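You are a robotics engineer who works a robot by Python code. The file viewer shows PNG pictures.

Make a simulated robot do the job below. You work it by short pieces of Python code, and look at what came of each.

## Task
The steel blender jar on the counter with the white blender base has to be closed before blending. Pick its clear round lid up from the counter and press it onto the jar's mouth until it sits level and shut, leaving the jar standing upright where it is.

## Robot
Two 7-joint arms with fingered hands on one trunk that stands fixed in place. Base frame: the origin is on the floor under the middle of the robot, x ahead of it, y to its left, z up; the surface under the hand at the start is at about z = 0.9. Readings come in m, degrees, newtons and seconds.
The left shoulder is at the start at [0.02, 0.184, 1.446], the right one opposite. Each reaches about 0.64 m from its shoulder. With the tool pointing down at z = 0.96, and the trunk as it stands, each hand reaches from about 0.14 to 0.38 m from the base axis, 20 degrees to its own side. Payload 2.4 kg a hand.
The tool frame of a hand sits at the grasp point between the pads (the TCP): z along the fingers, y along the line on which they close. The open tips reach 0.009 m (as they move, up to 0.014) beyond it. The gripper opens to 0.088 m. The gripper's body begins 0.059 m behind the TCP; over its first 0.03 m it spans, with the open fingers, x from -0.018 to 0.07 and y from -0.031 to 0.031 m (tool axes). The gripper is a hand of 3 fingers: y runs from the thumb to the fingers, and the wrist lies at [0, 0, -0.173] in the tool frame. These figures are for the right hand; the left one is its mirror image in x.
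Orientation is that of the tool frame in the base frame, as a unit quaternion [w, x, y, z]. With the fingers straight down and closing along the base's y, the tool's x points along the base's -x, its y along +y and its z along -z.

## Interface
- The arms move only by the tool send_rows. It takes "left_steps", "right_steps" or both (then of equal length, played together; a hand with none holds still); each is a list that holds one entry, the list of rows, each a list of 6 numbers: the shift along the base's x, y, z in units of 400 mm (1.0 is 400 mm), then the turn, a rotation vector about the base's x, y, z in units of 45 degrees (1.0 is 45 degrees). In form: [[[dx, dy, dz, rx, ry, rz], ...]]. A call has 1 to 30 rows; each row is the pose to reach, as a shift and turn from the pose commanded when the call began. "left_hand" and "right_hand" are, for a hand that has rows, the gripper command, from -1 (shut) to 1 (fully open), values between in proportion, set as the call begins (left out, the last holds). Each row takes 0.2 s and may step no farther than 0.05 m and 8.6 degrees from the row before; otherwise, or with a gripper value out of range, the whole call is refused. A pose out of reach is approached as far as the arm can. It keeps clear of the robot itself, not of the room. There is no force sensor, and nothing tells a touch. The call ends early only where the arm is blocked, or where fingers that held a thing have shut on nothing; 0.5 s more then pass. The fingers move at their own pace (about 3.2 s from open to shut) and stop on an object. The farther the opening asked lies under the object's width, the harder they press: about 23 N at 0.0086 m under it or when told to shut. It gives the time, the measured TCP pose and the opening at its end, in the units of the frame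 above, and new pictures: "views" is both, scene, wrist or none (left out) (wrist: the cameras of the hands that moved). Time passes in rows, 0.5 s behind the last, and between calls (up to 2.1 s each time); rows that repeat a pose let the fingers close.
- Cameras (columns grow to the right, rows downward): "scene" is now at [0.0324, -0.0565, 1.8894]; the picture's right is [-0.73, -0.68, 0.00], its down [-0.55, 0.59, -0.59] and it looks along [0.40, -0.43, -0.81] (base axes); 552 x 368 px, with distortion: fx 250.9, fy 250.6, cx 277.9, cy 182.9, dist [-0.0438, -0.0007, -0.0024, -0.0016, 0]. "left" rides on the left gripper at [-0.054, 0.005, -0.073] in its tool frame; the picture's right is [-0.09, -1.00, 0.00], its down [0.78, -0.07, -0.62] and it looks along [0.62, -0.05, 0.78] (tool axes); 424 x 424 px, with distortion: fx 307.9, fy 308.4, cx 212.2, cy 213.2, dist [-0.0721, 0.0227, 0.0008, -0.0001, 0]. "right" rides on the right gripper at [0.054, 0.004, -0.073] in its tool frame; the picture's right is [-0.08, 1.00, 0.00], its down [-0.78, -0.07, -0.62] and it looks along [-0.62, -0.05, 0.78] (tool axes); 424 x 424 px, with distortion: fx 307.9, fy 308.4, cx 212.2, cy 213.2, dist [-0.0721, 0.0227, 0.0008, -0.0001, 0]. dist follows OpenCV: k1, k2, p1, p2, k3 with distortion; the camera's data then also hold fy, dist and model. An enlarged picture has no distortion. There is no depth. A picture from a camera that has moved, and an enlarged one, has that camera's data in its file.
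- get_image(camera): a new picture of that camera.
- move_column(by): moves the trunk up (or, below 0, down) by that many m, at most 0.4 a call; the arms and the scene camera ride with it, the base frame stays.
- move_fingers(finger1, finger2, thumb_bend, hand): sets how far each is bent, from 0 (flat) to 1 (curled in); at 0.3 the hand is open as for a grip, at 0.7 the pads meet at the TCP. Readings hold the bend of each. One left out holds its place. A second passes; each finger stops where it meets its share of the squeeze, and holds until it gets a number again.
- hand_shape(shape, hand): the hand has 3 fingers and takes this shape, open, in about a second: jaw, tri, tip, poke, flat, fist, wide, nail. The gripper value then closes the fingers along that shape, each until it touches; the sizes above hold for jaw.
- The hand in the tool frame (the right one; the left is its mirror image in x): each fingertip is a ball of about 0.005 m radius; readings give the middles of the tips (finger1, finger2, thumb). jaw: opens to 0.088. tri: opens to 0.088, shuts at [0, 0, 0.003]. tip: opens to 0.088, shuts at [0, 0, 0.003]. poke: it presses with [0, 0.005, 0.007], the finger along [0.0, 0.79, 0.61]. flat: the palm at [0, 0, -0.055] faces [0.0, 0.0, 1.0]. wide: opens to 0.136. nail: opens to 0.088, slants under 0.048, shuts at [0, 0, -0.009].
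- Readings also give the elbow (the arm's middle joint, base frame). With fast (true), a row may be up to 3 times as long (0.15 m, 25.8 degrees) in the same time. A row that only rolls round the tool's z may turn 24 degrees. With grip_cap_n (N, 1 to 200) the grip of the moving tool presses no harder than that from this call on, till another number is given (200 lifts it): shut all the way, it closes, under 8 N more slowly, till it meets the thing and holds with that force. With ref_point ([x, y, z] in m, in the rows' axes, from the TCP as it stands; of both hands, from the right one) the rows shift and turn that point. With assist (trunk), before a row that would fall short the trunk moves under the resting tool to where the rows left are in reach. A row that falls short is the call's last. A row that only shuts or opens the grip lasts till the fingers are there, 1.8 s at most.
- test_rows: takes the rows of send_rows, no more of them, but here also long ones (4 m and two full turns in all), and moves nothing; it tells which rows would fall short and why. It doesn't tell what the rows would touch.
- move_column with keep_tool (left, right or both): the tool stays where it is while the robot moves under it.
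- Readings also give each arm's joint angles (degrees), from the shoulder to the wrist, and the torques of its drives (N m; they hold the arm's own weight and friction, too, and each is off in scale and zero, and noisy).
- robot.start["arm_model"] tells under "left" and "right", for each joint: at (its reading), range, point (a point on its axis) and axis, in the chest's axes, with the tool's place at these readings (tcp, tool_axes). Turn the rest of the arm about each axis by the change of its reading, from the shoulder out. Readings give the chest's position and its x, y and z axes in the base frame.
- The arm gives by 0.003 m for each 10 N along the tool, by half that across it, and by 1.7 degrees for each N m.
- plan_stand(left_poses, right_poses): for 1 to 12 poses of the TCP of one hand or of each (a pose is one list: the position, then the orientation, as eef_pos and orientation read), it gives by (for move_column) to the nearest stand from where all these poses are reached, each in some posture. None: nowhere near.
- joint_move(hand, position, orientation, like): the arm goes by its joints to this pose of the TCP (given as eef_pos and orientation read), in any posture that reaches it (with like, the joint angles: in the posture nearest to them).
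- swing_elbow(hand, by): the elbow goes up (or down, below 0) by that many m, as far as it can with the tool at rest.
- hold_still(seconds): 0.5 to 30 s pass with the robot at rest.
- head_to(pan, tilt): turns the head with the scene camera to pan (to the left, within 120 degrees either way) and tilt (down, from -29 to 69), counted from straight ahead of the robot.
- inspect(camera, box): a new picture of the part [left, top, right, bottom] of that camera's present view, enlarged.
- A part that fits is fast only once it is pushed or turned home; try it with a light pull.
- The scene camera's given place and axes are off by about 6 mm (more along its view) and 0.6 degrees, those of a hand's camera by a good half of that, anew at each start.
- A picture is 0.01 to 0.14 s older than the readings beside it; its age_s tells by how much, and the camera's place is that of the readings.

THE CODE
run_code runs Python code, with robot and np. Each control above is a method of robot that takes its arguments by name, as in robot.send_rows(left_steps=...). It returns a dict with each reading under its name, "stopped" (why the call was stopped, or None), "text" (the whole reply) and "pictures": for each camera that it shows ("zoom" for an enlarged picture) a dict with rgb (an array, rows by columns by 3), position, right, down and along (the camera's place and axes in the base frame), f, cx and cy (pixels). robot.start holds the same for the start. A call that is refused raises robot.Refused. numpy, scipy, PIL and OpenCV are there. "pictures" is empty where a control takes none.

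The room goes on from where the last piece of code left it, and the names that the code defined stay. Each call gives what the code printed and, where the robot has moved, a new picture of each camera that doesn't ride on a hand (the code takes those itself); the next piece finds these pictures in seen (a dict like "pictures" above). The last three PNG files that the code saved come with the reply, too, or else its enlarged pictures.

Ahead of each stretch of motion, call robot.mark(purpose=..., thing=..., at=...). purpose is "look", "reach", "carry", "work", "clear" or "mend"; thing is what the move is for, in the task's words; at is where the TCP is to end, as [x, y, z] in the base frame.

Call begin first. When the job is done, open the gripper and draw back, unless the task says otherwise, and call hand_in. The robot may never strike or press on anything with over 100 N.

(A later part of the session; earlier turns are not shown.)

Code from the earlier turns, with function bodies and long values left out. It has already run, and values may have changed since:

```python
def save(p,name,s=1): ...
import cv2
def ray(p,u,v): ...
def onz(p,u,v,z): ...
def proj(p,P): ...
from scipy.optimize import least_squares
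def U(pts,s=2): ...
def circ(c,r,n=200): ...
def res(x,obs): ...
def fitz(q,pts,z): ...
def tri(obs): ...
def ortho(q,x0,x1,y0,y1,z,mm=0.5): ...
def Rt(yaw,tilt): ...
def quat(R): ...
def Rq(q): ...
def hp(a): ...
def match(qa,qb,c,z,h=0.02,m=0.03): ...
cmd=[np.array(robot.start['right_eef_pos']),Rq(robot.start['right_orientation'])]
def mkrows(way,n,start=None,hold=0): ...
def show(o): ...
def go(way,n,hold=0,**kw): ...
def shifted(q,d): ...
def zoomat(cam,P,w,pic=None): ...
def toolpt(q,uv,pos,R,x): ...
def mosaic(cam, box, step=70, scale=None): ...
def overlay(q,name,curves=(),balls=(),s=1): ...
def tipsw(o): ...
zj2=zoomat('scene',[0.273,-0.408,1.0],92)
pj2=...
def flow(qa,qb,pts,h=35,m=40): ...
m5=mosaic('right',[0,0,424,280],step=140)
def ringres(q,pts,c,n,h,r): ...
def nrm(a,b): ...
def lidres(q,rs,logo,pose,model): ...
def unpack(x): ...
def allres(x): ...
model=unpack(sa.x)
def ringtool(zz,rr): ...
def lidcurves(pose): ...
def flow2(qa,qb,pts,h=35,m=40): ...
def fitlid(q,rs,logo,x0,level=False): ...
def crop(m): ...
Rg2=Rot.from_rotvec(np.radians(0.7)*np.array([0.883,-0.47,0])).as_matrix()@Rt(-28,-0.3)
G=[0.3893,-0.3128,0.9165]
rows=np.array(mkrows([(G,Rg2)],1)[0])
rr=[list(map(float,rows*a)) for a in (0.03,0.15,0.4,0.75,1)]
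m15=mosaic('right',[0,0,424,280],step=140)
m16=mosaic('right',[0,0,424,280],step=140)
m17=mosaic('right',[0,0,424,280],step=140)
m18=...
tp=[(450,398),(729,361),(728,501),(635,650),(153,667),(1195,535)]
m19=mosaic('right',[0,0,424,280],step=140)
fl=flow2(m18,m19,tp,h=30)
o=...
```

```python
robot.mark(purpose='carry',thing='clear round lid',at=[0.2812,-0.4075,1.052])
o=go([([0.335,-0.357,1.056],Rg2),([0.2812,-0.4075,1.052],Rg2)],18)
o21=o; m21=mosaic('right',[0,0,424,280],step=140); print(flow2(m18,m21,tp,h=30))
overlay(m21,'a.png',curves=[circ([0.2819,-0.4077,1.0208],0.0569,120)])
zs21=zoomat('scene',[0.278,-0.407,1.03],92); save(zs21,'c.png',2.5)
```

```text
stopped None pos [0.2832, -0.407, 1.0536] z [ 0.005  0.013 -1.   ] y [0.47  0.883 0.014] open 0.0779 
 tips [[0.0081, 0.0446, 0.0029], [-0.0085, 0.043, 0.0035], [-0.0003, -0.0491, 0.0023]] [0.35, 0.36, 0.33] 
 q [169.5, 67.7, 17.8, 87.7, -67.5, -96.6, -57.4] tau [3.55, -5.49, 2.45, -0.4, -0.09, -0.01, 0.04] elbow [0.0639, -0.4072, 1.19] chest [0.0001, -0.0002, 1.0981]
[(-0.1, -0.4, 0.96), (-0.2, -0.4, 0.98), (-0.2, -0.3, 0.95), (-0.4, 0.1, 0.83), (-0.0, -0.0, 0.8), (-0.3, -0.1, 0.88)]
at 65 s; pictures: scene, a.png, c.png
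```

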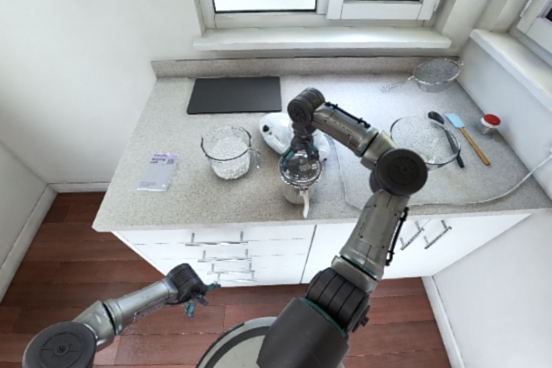

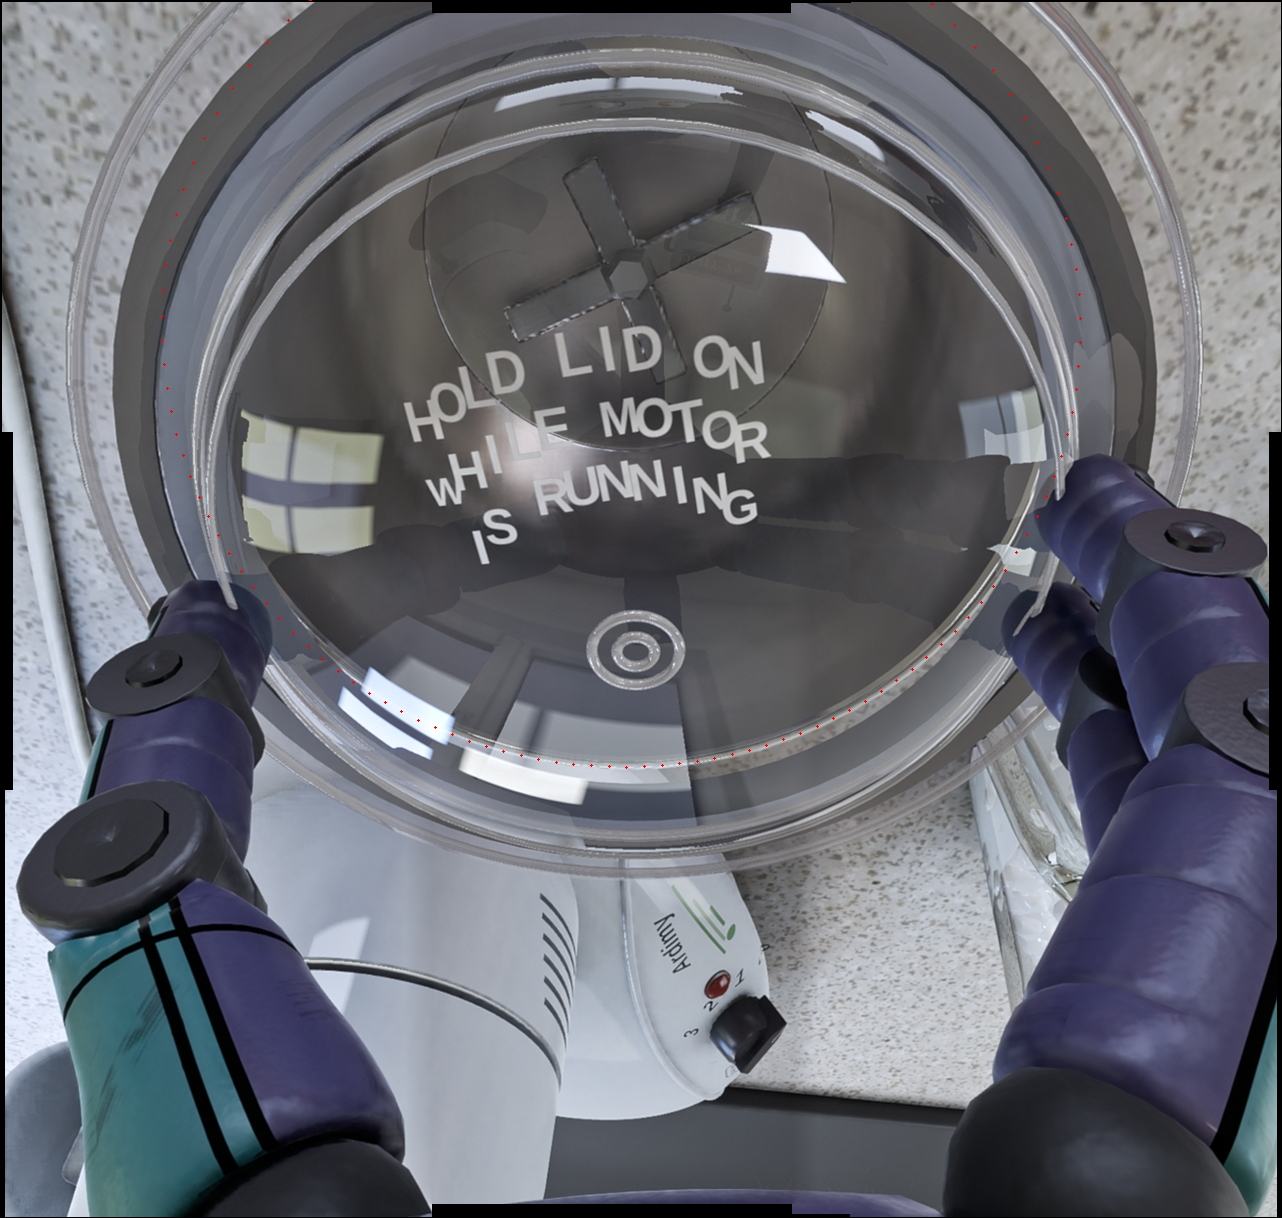

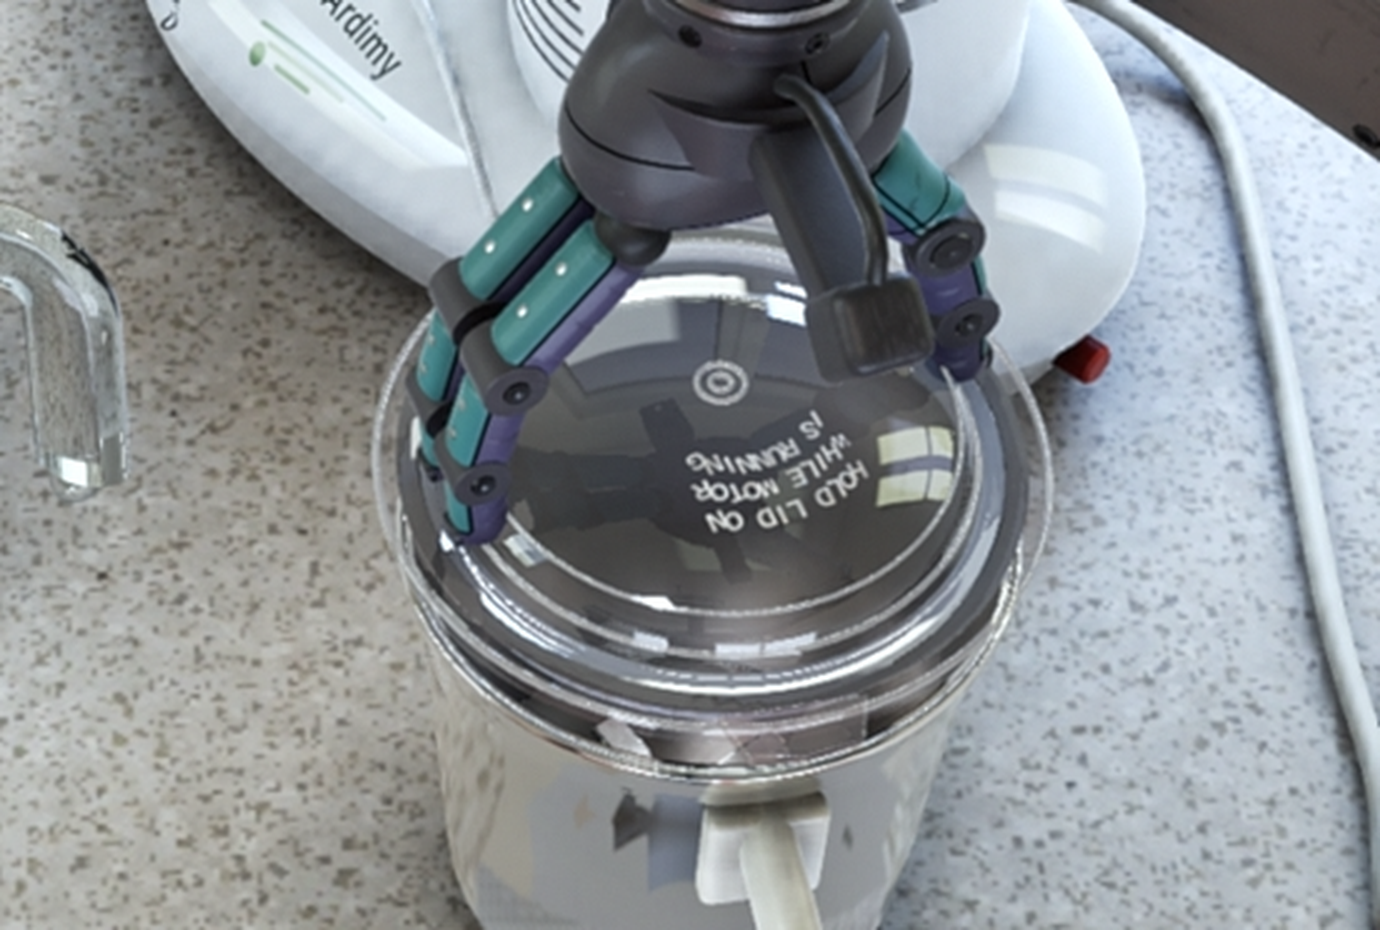

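```python
rs21={'flangetop':[(74,360),(97,205),(150,90),(220,10),(1048,12),(1135,122),(1180,240),(1194,360),(1178,490),(90,475),(140,595),(640,869),(400,820),(880,820)],
'g1':[(157,400),(193,225),(292,85),(398,12),(880,13),(1000,108),(1085,245),(1114,400),(168,510),(190,575)],
'd1':[(199,450),(238,275),(342,140),(480,72),(635,56),(800,82),(930,160),(1030,292),(1071,440)],
'd2':[(212,490),(252,330),(352,207),(490,141),(635,124),(790,150),(918,224),(1015,340),(1058,480)]}
x21,e=fitlid(m21,rs21,(636,650),[0.28,-0.41,1.04,0,0]); print('lid',x21[:3].round(4),np.degrees(x21[3:]).round(2),e, (x21[:3]-o21['right_eef_pos']).round(4))
print('hub',tri([(m21,(628,278)),(m5,(111,84))]))
bot=np.array([(424,240),(432,175),(455,115),(490,75),(440,325),(480,390),(540,433),(625,450),(720,428),(790,368),(825,295),(833,230),(822,165),(800,112)],float)
bot5=np.array([(8,187),(50,228),(100,258),(160,278),(210,284),(255,281)],float)
s_=least_squares(res,[0.28,-0.4,0.92,0.04],args=([(m21,bot),(m5,bot5)],)); print('bottom',s_.x.round(4),np.std(s_.fun))
for z in (0.91,0.915,0.92): print(z,fitz(m21,bot,z))
rin=np.array([(1030,500),(1000,560),(950,625),(880,682),(800,725),(700,755),(620,761),(540,754),(460,731)],float)
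rin5=np.array([(100,3),(160,82),(210,170),(250,265),(268,350),(260,425),(225,490),(170,540),(90,566),(20,568)],float)
s_=least_squares(res,[0.28,-0.4,1.02,0.05],args=([(m21,rin),(m5,rin5)],)); print('rim in',s_.x.round(4),np.std(s_.fun))
# same comparison in the scene camera alone
rss={'flangetop':U([(378,460),(400,360),(410,560),(480,650),(590,708),(720,725),(900,680),(1010,580),(1050,465),(1020,375)],2.5),'d1':U([(520,592),(600,632),(720,648),(860,615),(950,540),(977,455)],2.5),'d2':U([(520,530),(600,590),(720,611),(850,580),(930,515),(960,440)],2.5)}
xs,e=fitlid(zs21,rss,U((720,382),2.5),[0.28,-0.41,1.04,0,0]); print('scene lid',xs[:3].round(4),np.degrees(xs[3:]).round(2),e)
for dz in (0,0.003):
    print(onz(zs21,*U((720,382),2.5),x21[2]+model['top']+dz).round(4),fitz(zs21,rss['flangetop'],x21[2]+dz),fitz(zj2,pj2,1.0208+dz))
print(zs21['position'],zj2['position'],zs21['along'],zj2['along'])
```

```text
lid [ 0.282  -0.4065  1.0414] [-0.56 -0.64] 0.30063081599543956 [-0.0012  0.0005 -0.0122]
hub (array([ 0.2827524 , -0.40769221,  0.93381215]), [0.0007877948486999647, 0.0007877948487000476])
bottom [ 0.2842 -0.4085  0.9199  0.0449] 0.000559922007936245
0.91 (array([ 0.2868, -0.4102,  0.0473]), 0.43)
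0.915 (array([ 0.2856, -0.4095,  0.0462]), 0.42)
0.92 (array([ 0.2845, -0.4088,  0.0451]), 0.41)
rim in [ 0.2802 -0.4068  1.023   0.0546] 0.0005683834137028043
scene lid [ 0.2755 -0.4071  1.0373] [0.65 2.38] 0.6763421937307544
[ 0.2728 -0.4034  1.0608] (array([ 0.2734, -0.4037,  0.0579]), 0.84) (array([ 0.2727, -0.4048,  0.0557]), 0.33)
[ 0.2713 -0.4013  1.0638] (array([ 0.272 , -0.4016,  0.0576]), 0.84) (array([ 0.2713, -0.4028,  0.0554]), 0.33)
[ 0.0323 -0.0565  1.5408] [ 0.0324 -0.0564  1.5407] [ 0.3992 -0.4321 -0.8087] [ 0.3991 -0.4321 -0.8087]
at 65 s; pictures: none, as the robot has not moved
```

```python
robot.mark(purpose='carry',thing='clear round lid',at=[0.2825,-0.4084,1.041])
o=go([([0.2825,-0.4084,1.041],Rg2)],5)
o22=o; m22=mosaic('right',[0,0,424,280],step=140); print(flow2(m21,m22,tp,h=30)); save(m22,'a.png')
zs22=zoomat('scene',[0.278,-0.407,1.03],92); save(zs22,'c.png',2.5)
print(proj(m22,[0.2828,-0.4077,0.9338]),proj(m21,[0.2828,-0.4077,0.9338]))
```

```text
stopped None pos [0.2834, -0.4081, 1.0403] z [ 0.003  0.014 -1.   ] y [0.47  0.883 0.014] open 0.0779 
 tips [[0.0081, 0.0446, 0.0029], [-0.0085, 0.043, 0.0035], [-0.0003, -0.0491, 0.0023]] [0.35, 0.36, 0.33] 
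 q [169.3, 68.9, 16.7, 88.8, -68.6, -95.0, -57.1] tau [3.57, -5.66, 2.56, -0.38, -0.06, 0.03, 0.05] elbow [0.0615, -0.4059, 1.1837] chest [0.0001, -0.0002, 1.0981]
[(-0.0, -0.0, 0.99), (-0.0, 0.0, 1.0), (-0.0, -0.0, 1.0), (0.0, 0.0, 0.99), (0.0, 0.0, 0.87), (-0.1, 0.0, 0.96)]
[[636.02114454 283.30288196]] [[628.28982764 274.04972293]]
at 66 s; pictures: scene, a.png, c.png
```

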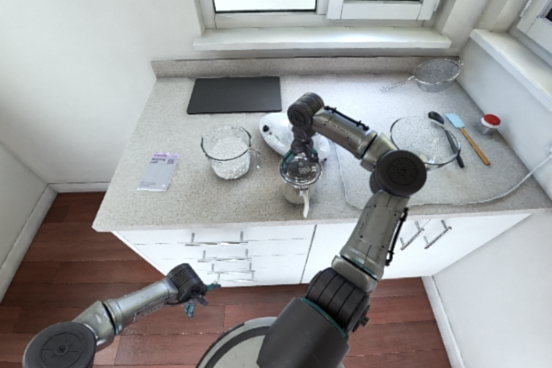

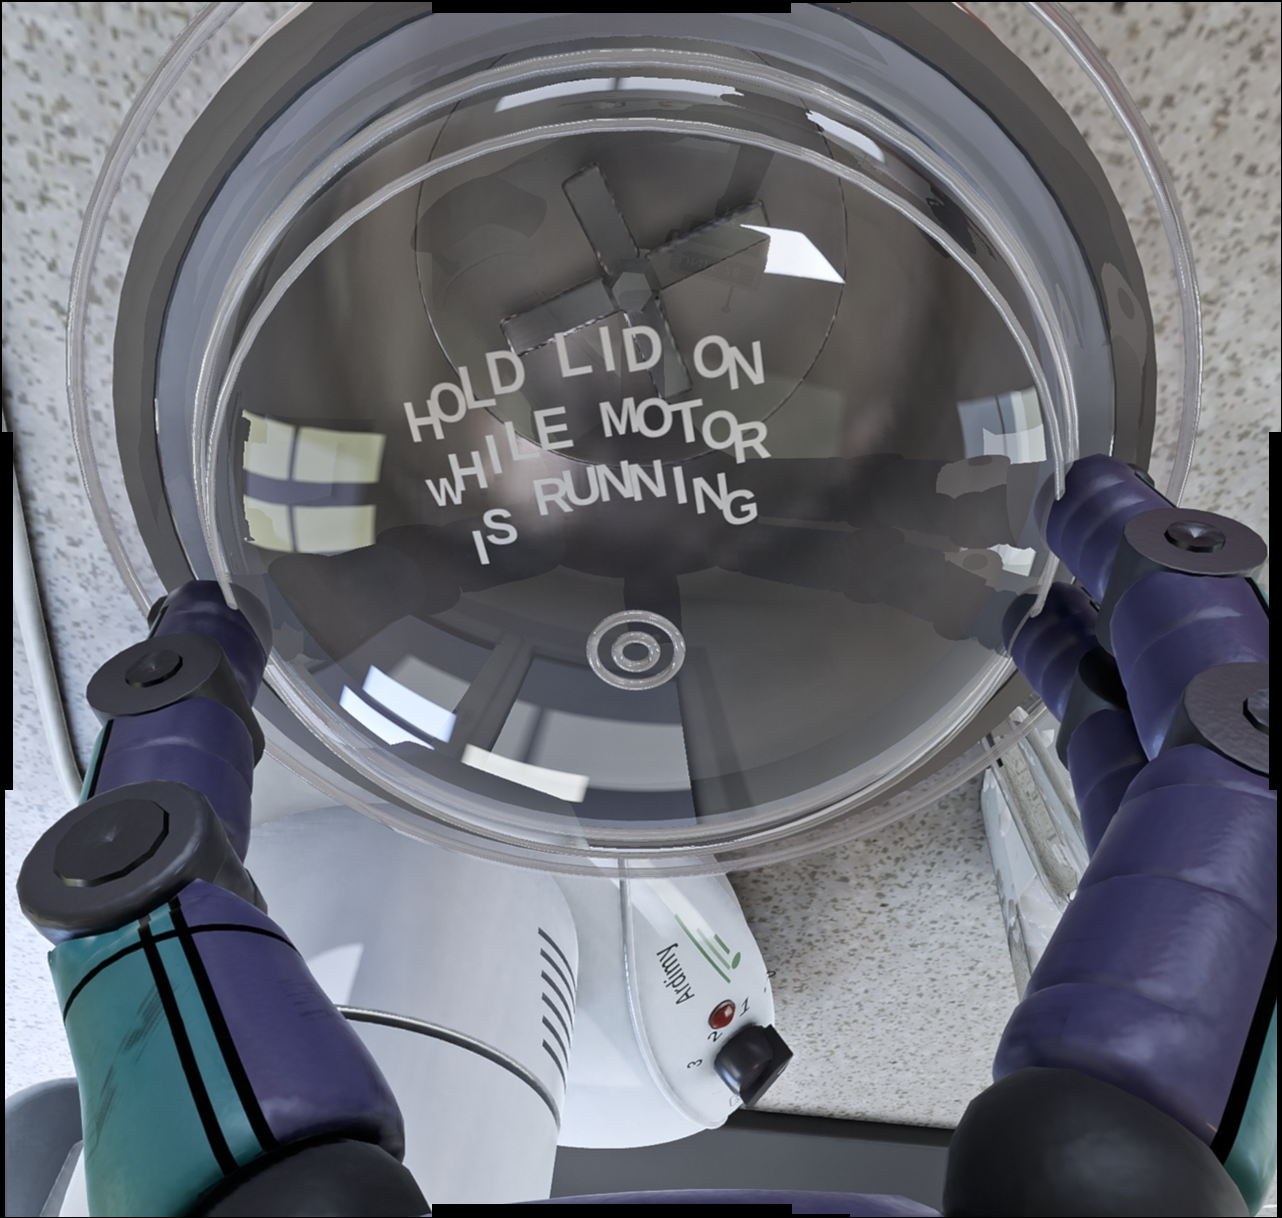

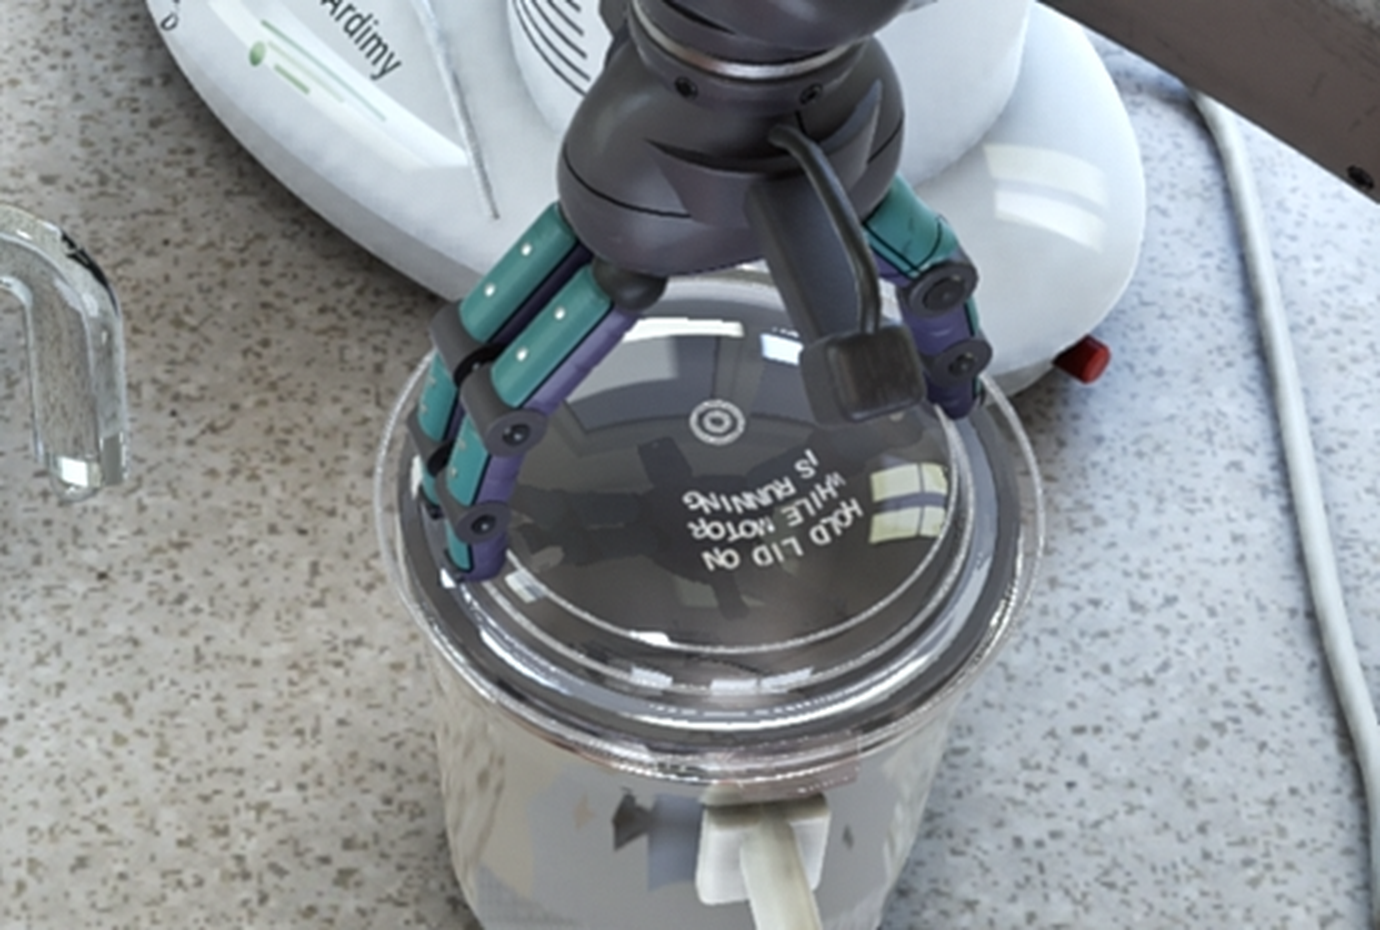

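```python
robot.mark(purpose='work',thing='clear round lid',at=[0.2825,-0.4084,1.032])
o=go([([0.2825,-0.4084,1.032],Rg2)],5)
o23=o; m23=mosaic('right',[0,0,424,280],step=140); print(flow2(m22,m23,tp,h=30)); save(m23,'a.png')
zs23=zoomat('scene',[0.278,-0.407,1.03],92); save(zs23,'c.png',2.5)
```

```text
stopped None pos [0.2839, -0.409, 1.0338] z [ 0.007  0.013 -1.   ] y [0.47  0.883 0.015] open 0.0779 
 tips [[0.0081, 0.0446, 0.0029], [-0.0085, 0.043, 0.0035], [0.0002, -0.0497, 0.0027]] [0.35, 0.36, 0.33] 
 q [166.7, 72.6, 21.5, 89.9, -72.3, -96.8, -55.7] tau [1.95, -4.42, 1.17, -0.13, -0.14, -0.08, -0.02] elbow [0.0615, -0.4105, 1.1716] chest [0.0004, 0.0015, 1.0979]
[(-3.2, 4.0, 0.98), (-0.3, 3.2, 0.98), (-0.3, 3.9, 0.99), (-0.9, 4.1, 0.96), (1.3, -1.1, 0.76), (2.2, 0.6, 0.92)]
at 68 s; pictures: scene, a.png, c.png
```

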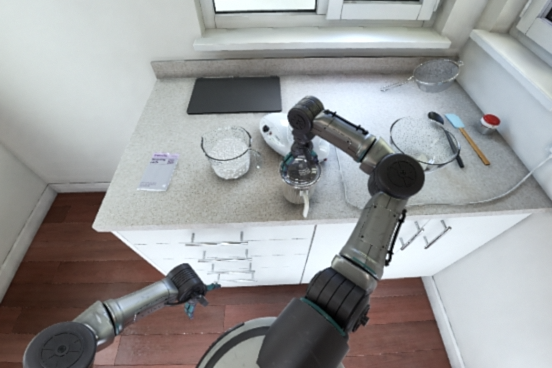

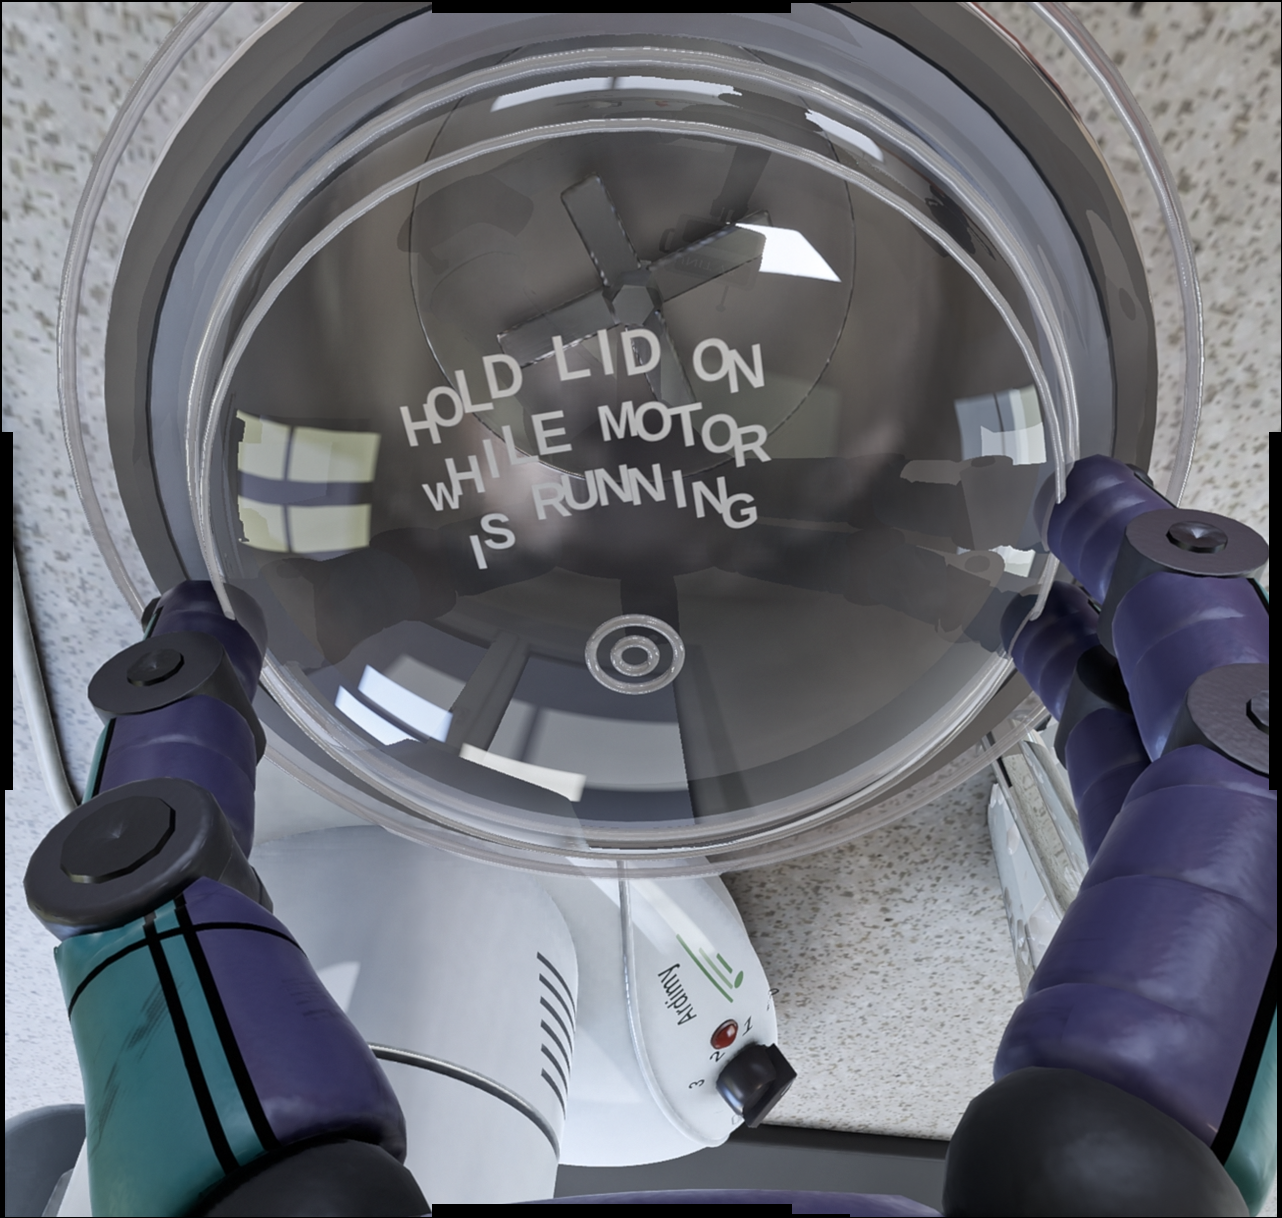

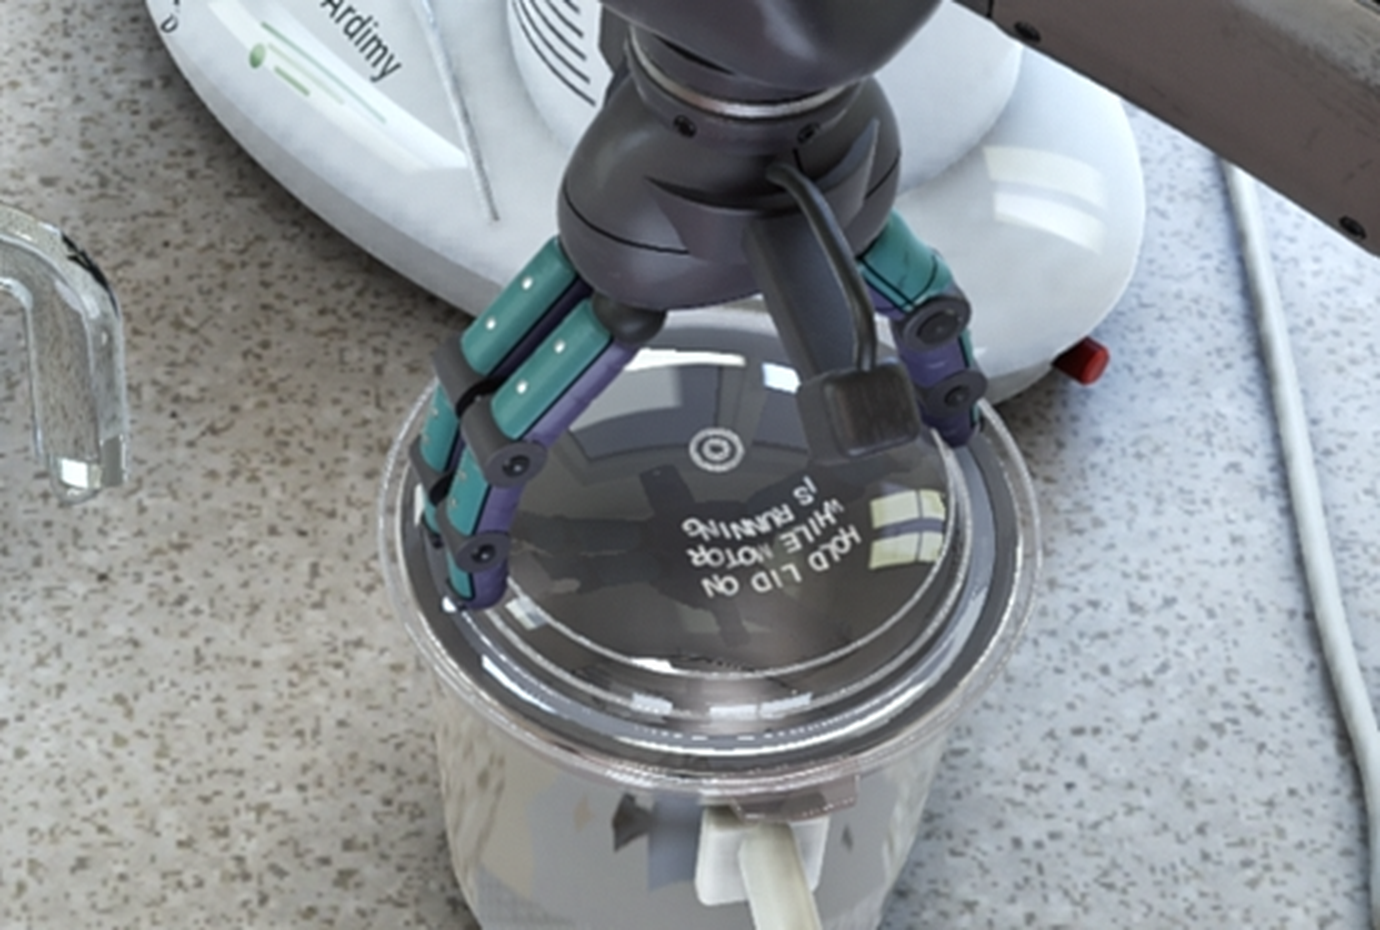

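```python
def sflow(qa,qb,pts,h=14,m=14):
    A=cv2.cvtColor(qa['rgb'],cv2.COLOR_RGB2GRAY).astype(np.float32);B=cv2.cvtColor(qb['rgb'],cv2.COLOR_RGB2GRAY).astype(np.float32); out=[]
    for u,v in pts:
        cc=cv2.matchTemplate(B[v-h-m:v+h+m,u-h-m:u+h+m],A[v-h:v+h,u-h:u+h],cv2.TM_CCOEFF_NORMED); i,j=np.unravel_index(cc.argmax(),cc.shape); di=dj=0
        if 0<i<cc.shape[0]-1 and 0<j<cc.shape[1]-1:
            di=0.5*(cc[i-1,j]-cc[i+1,j])/(cc[i-1,j]-2*cc[i,j]+cc[i+1,j]); dj=0.5*(cc[i,j-1]-cc[i,j+1])/(cc[i,j-1]-2*cc[i,j]+cc[i,j+1])
        out.append((round(float(j+dj-m),2),round(float(i+di-m),2),round(float(cc.max()),2)))
    return out
sp=[(286,180),(295,222),(305,338),(433,145),(30,190)]  # logo, text, jar handle, red button, jug handle
robot.mark(purpose='work',thing='clear round lid',at=[0.2825,-0.4084,1.024])
o=go([([0.2825,-0.4084,1.024],Rg2)],5)
o24=o; m24=mosaic('right',[0,0,424,280],step=140); print(flow2(m22,m24,tp,h=30)); save(m24,'a.png')
zs24=zoomat('scene',[0.278,-0.407,1.03],92); save(zs24,'c.png',2.5)
print(sflow(zs23,zs22,sp)); print(sflow(zs23,zs24,sp))
```

```text
stopped None pos [0.2834, -0.4074, 1.0319] z [ 0.015  0.011 -1.   ] y [0.47  0.883 0.016] open 0.0775 
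 tips [[0.0081, 0.0446, 0.0029], [-0.0085, 0.043, 0.0035], [0.0002, -0.0497, 0.0027]] [0.35, 0.36, 0.33] 
 q [161.4, 75.9, 30.4, 90.1, -75.7, -100.1, -54.5] tau [-1.95, -1.07, -2.28, 1.49, 0.2, -0.07, 0.02] elbow [0.0644, -0.4129, 1.1589] chest [-0.0001, 0.0014, 1.096]
[(-9.3, 11.7, 0.97), (-4.2, 10.1, 0.98), (-4.0, 11.1, 0.99), (-4.6, 11.2, 0.94), (-7.3, 1.8, 0.78), (3.8, 1.1, 0.93)]
[(0.28, -11.07, 0.96), (0.28, -10.84, 0.92), (0.09, -0.34, 0.96), (0.64, -0.9, 0.99), (-0.21, -0.53, 0.96)]
[(-0.09, 4.07, 0.98), (-0.06, 4.06, 0.98), (-0.36, 3.99, 0.99), (-0.2, 4.62, 0.99), (0.0, 4.59, 0.97)]
at 69 s; pictures: scene, a.png, c.png
```

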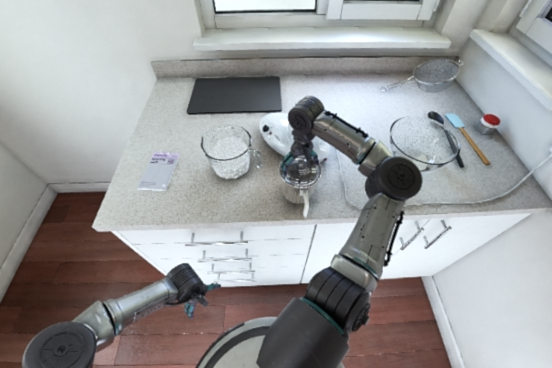

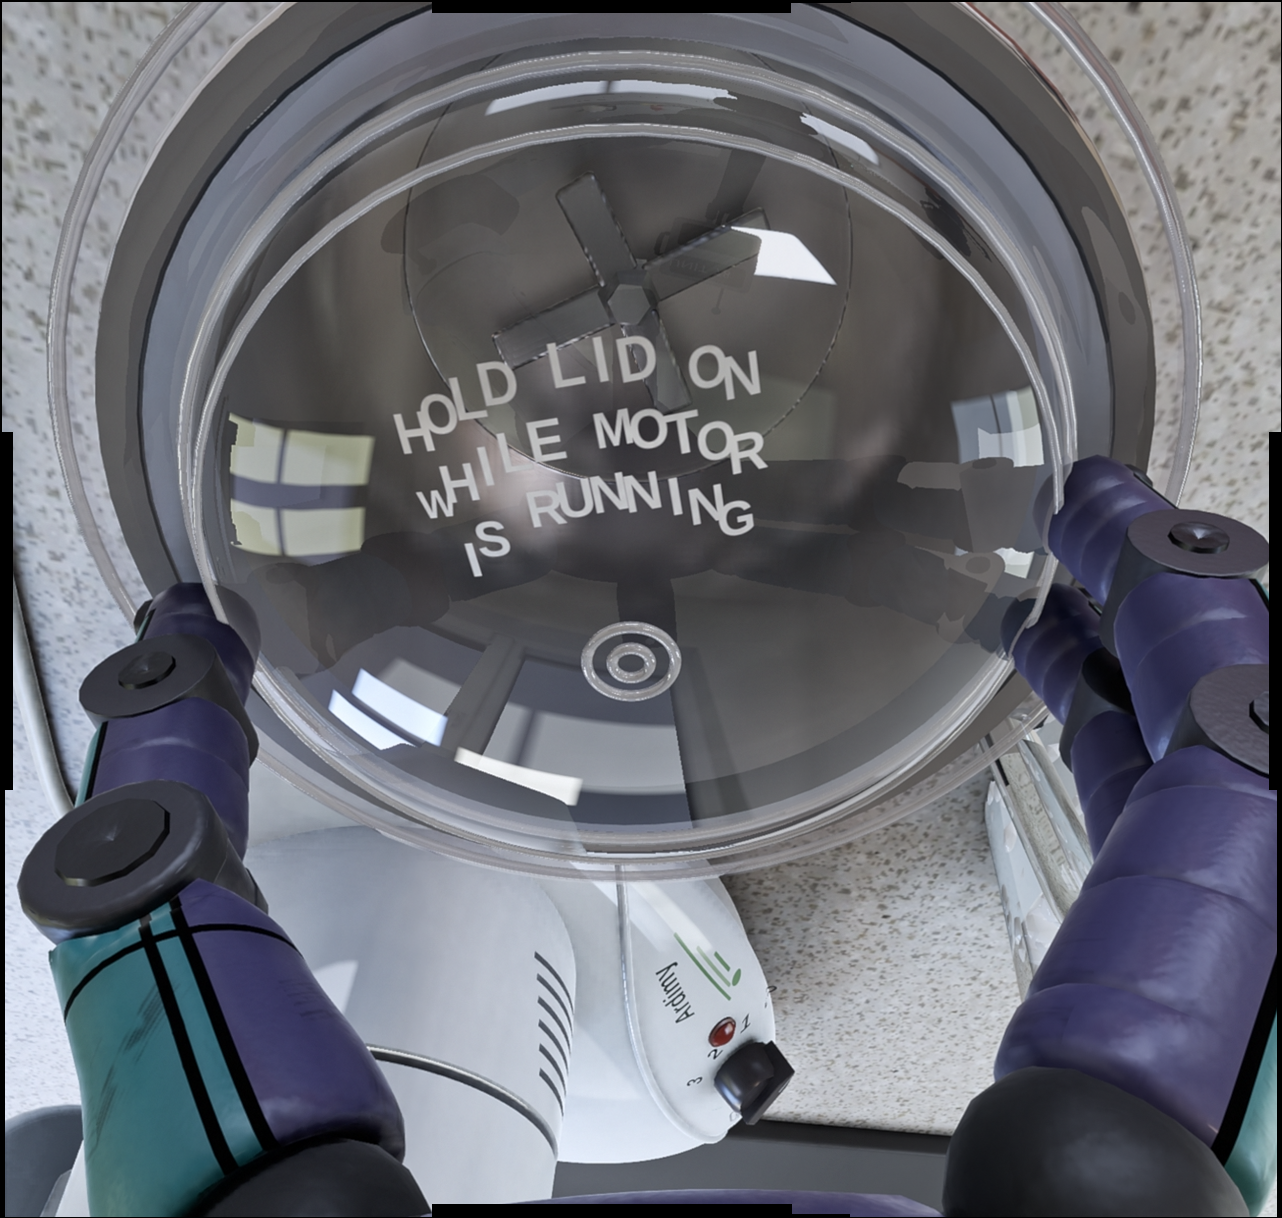

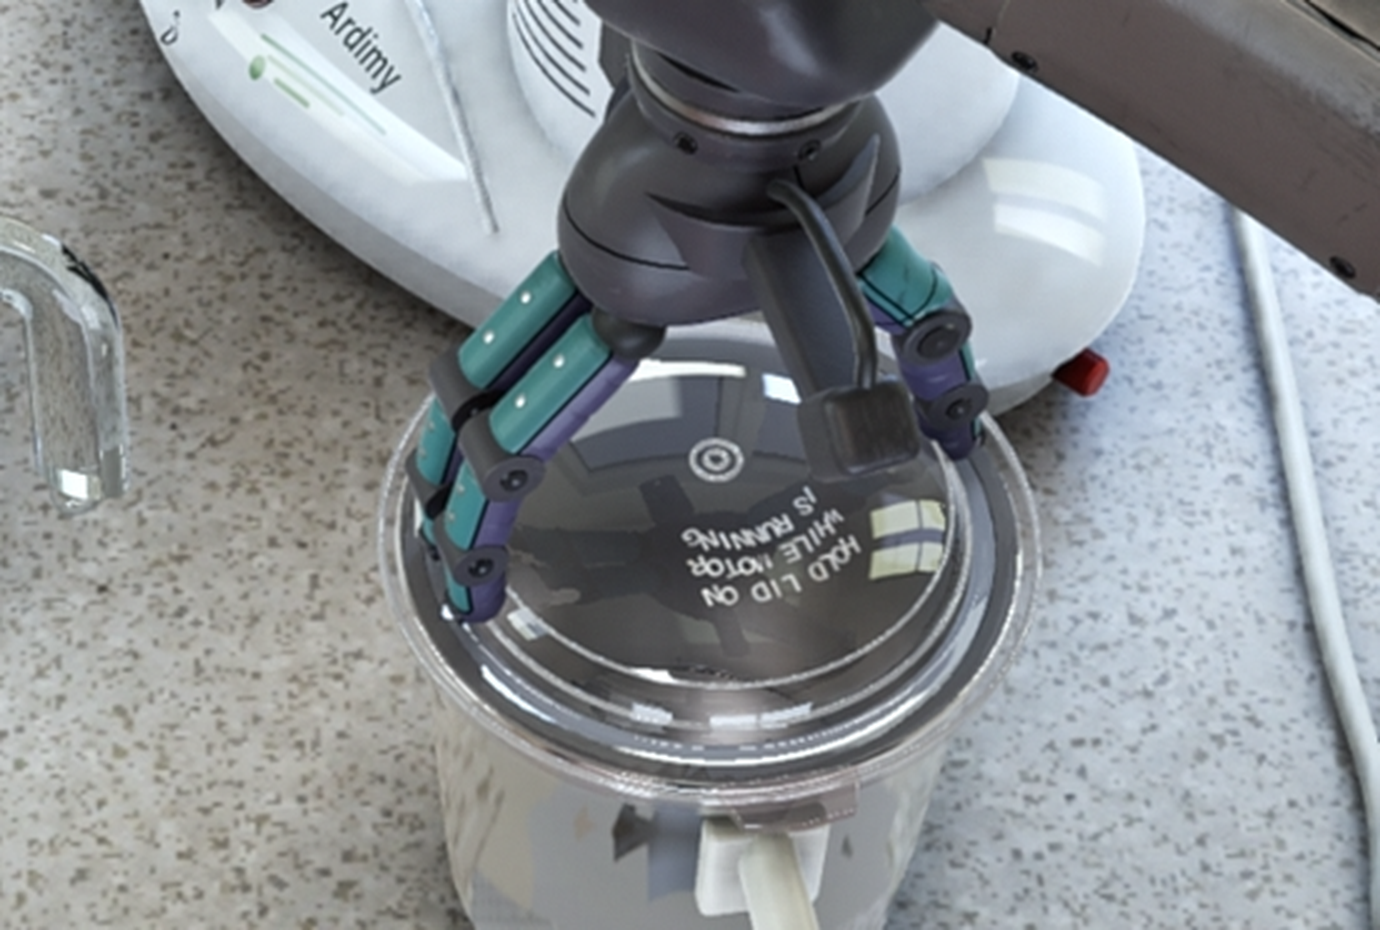

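```python
robot.mark(purpose='work',thing='clear round lid',at=[0.2825,-0.4084,1.019])
o=go([([0.2825,-0.4084,1.019],Rg2)],3)
o25=o; m25=mosaic('right',[0,0,424,280],step=140); print(flow2(m22,m25,tp,h=30))
zs25=zoomat('scene',[0.278,-0.407,1.03],92)
print(sflow(zs23,zs25,sp))
q=zoomat('scene',[0.245,-0.375,1.02],60); 
overlay(q,'b.png',curves=[circ([0.2727,-0.4048,1.0208],0.0557,90)],s=2.5)
save(m25,'a.png')
rss={'flangetop':U([(382,530),(400,440),(410,622),(480,710),(590,768),(700,782),(900,732),(1000,640),(1037,530),(1010,440)],2.5)}
for z in (1.022,1.024,1.026,1.028): print(z,fitz(zs23,rss['flangetop'],z),onz(zs23,*U((715,449),2.5),z+model['top']).round(4))
```

```text
stopped None pos [0.2836, -0.4069, 1.0316] z [ 0.016  0.017 -1.   ] y [0.47  0.883 0.022] open 0.0759 
 tips [[0.0082, 0.0431, 0.0028], [-0.0077, 0.0421, 0.0027], [-0.0003, -0.0512, 0.0005]] [0.36, 0.36, 0.33] 
 q [161.3, 76.0, 30.4, 90.0, -75.6, -99.9, -54.6] tau [-5.1, 1.44, -5.19, 2.25, 0.46, -0.41, 0.0] elbow [0.0659, -0.4113, 1.1572] chest [-0.0005, 0.0018, 1.096]
[(-17.4, 15.2, 0.97), (-11.4, 13.1, 0.97), (-10.6, 14.0, 0.98), (-10.7, 14.4, 0.92), (-18.5, 6.3, 0.78), (2.2, 1.1, 0.92)]
[(-0.32, 3.68, 0.94), (-0.18, 3.64, 0.9), (-0.49, 3.39, 0.97), (-0.03, 4.31, 0.99), (-0.15, 4.29, 0.98)]
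1.022 (array([ 0.2742, -0.4055,  0.058 ]), 0.93) [ 0.2735 -0.4051  1.0415]
1.024 (array([ 0.2732, -0.4041,  0.0578]), 0.92) [ 0.2725 -0.4037  1.0435]
1.026 (array([ 0.2723, -0.4028,  0.0575]), 0.92) [ 0.2715 -0.4023  1.0455]
1.028 (array([ 0.2714, -0.4014,  0.0573]), 0.92) [ 0.2706 -0.4009  1.0475]
at 69 s; pictures: scene, b.png, a.png
```

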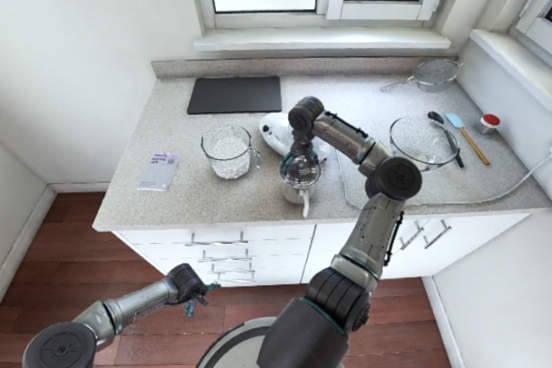

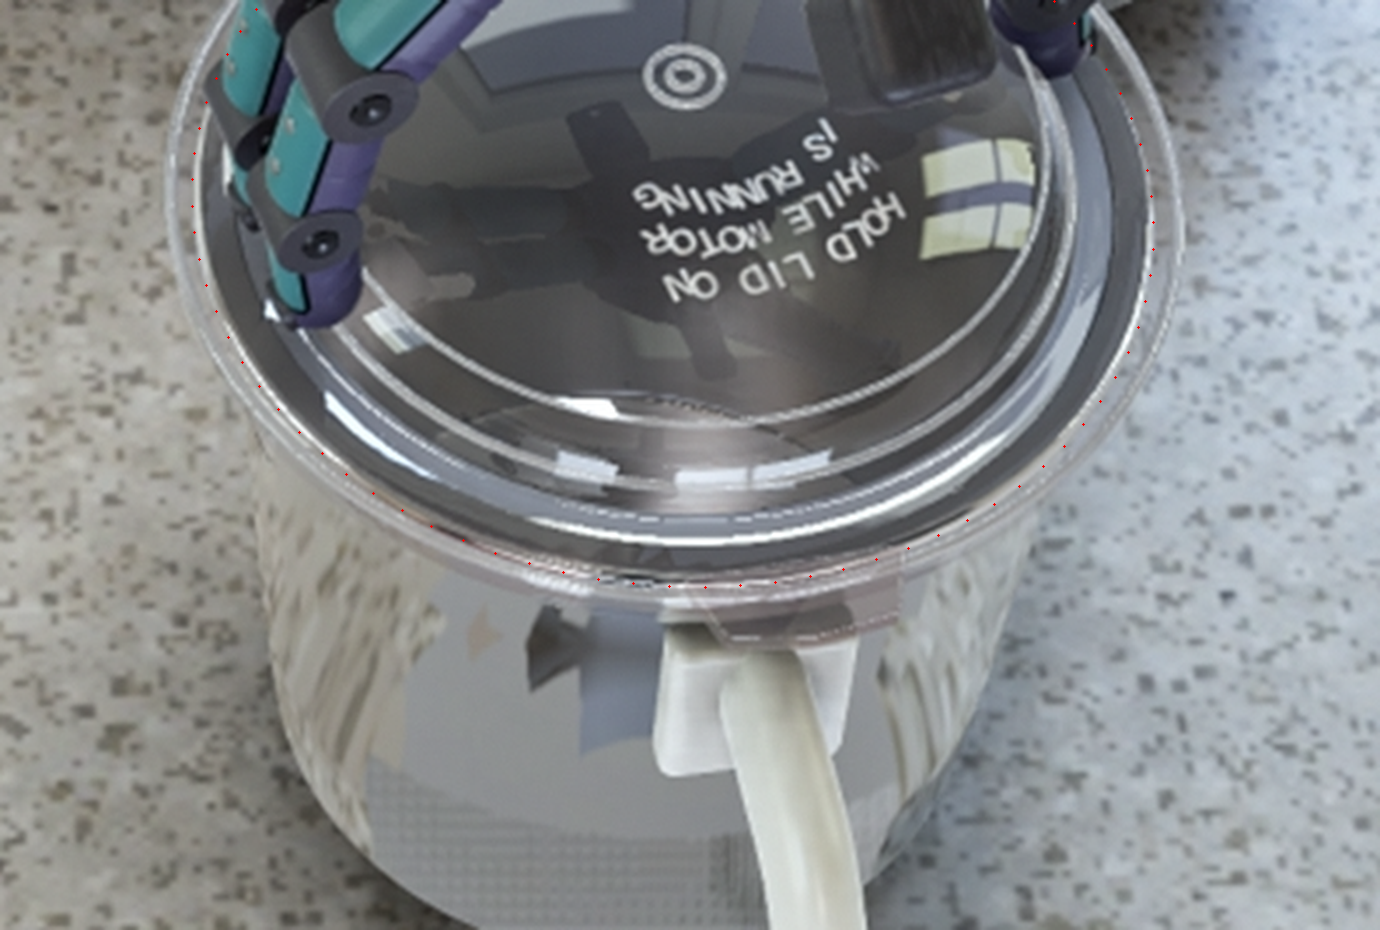

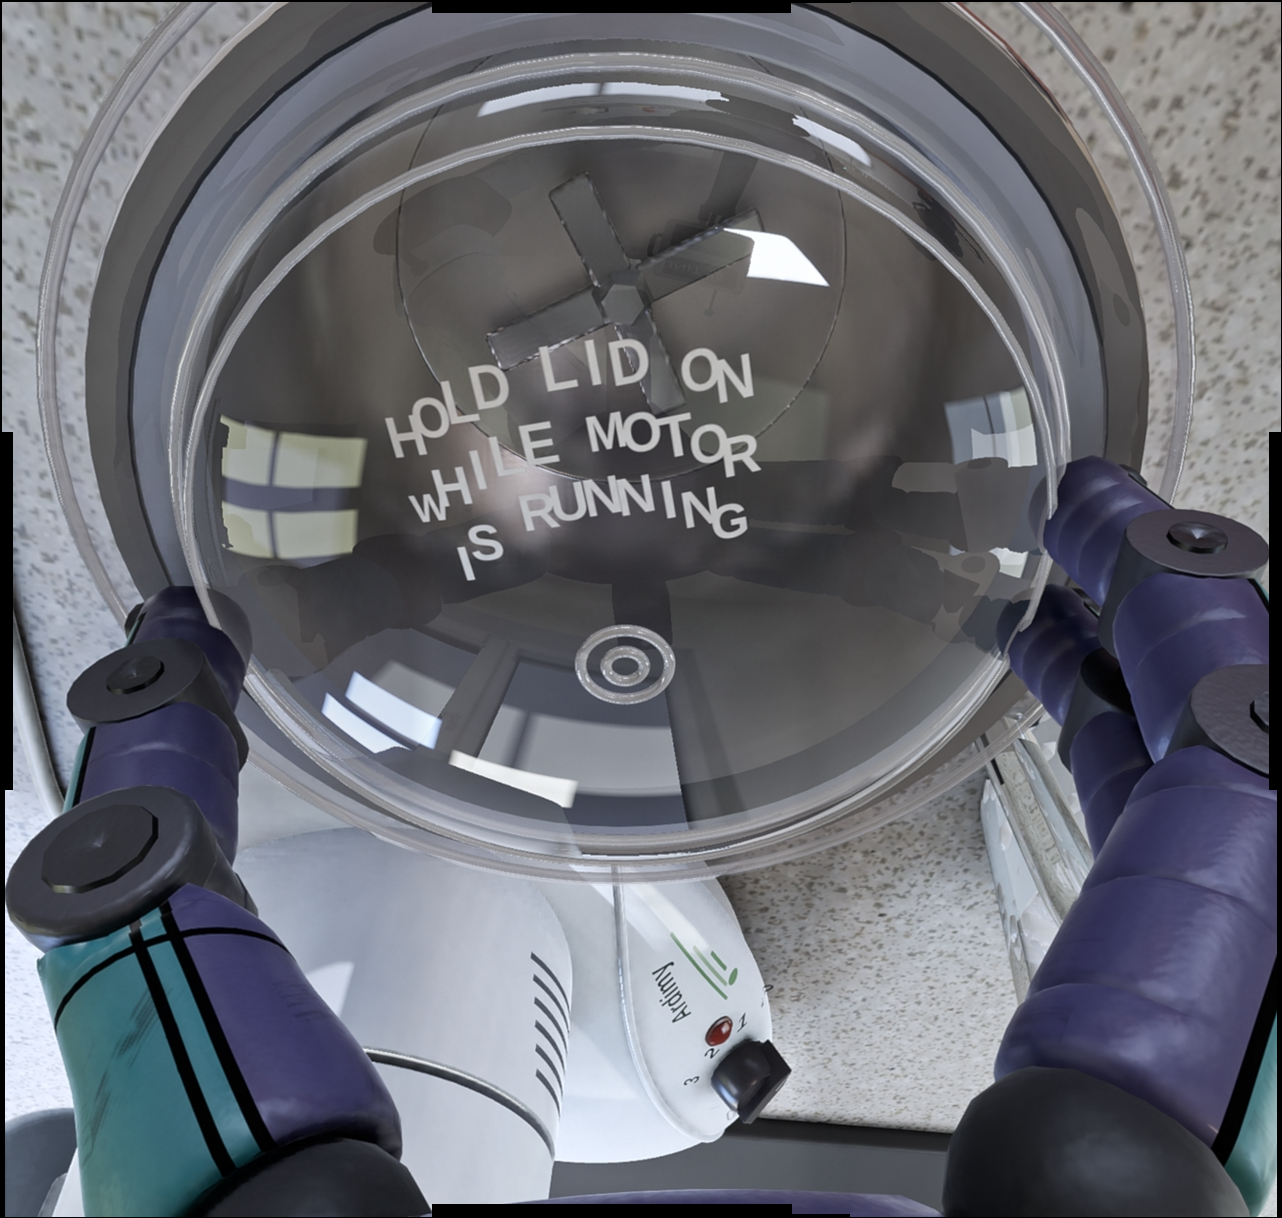

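```python
robot.mark(purpose='work',thing='clear round lid',at=[0.2828,-0.4082,1.037])
o=go([([0.2828,-0.4082,1.037],Rg2)],7)
o26=o; m26=mosaic('right',[0,0,424,280],step=140); print(flow2(m22,m26,tp,h=30)); save(m26,'a.png')
zs26=zoomat('scene',[0.278,-0.407,1.03],92); save(zs26,'c.png',2.5)
print(sflow(zs23,zs26,sp))
```

```text
stopped None pos [0.2834, -0.4086, 1.0381] z [-0.001  0.013 -1.   ] y [0.47  0.883 0.011] open 0.076 
 tips [[0.0075, 0.0416, 0.003], [-0.0082, 0.0412, 0.0036], [-0.0003, -0.0463, 0.0024]] [0.37, 0.38, 0.33] 
 q [161.4, 74.5, 30.3, 88.8, -74.5, -100.8, -55.1] tau [2.93, -6.35, 2.86, -0.48, -0.09, 0.04, 0.01] elbow [0.0674, -0.4098, 1.1615] chest [0.0008, -0.0001, 1.0965]
[(5.6, -26.0, 0.96), (-2.4, -24.9, 0.97), (-2.4, -27.6, 0.97), (-0.2, -28.9, 0.95), (17.0, -5.1, 0.74), (-19.7, -2.4, 0.91)]
[(0.35, -1.48, 0.92), (0.25, -1.38, 0.93), (-0.3, -1.33, 0.97), (0.56, -1.37, 0.99), (-0.02, -1.13, 0.99)]
at 71 s; pictures: scene, a.png, c.png
```

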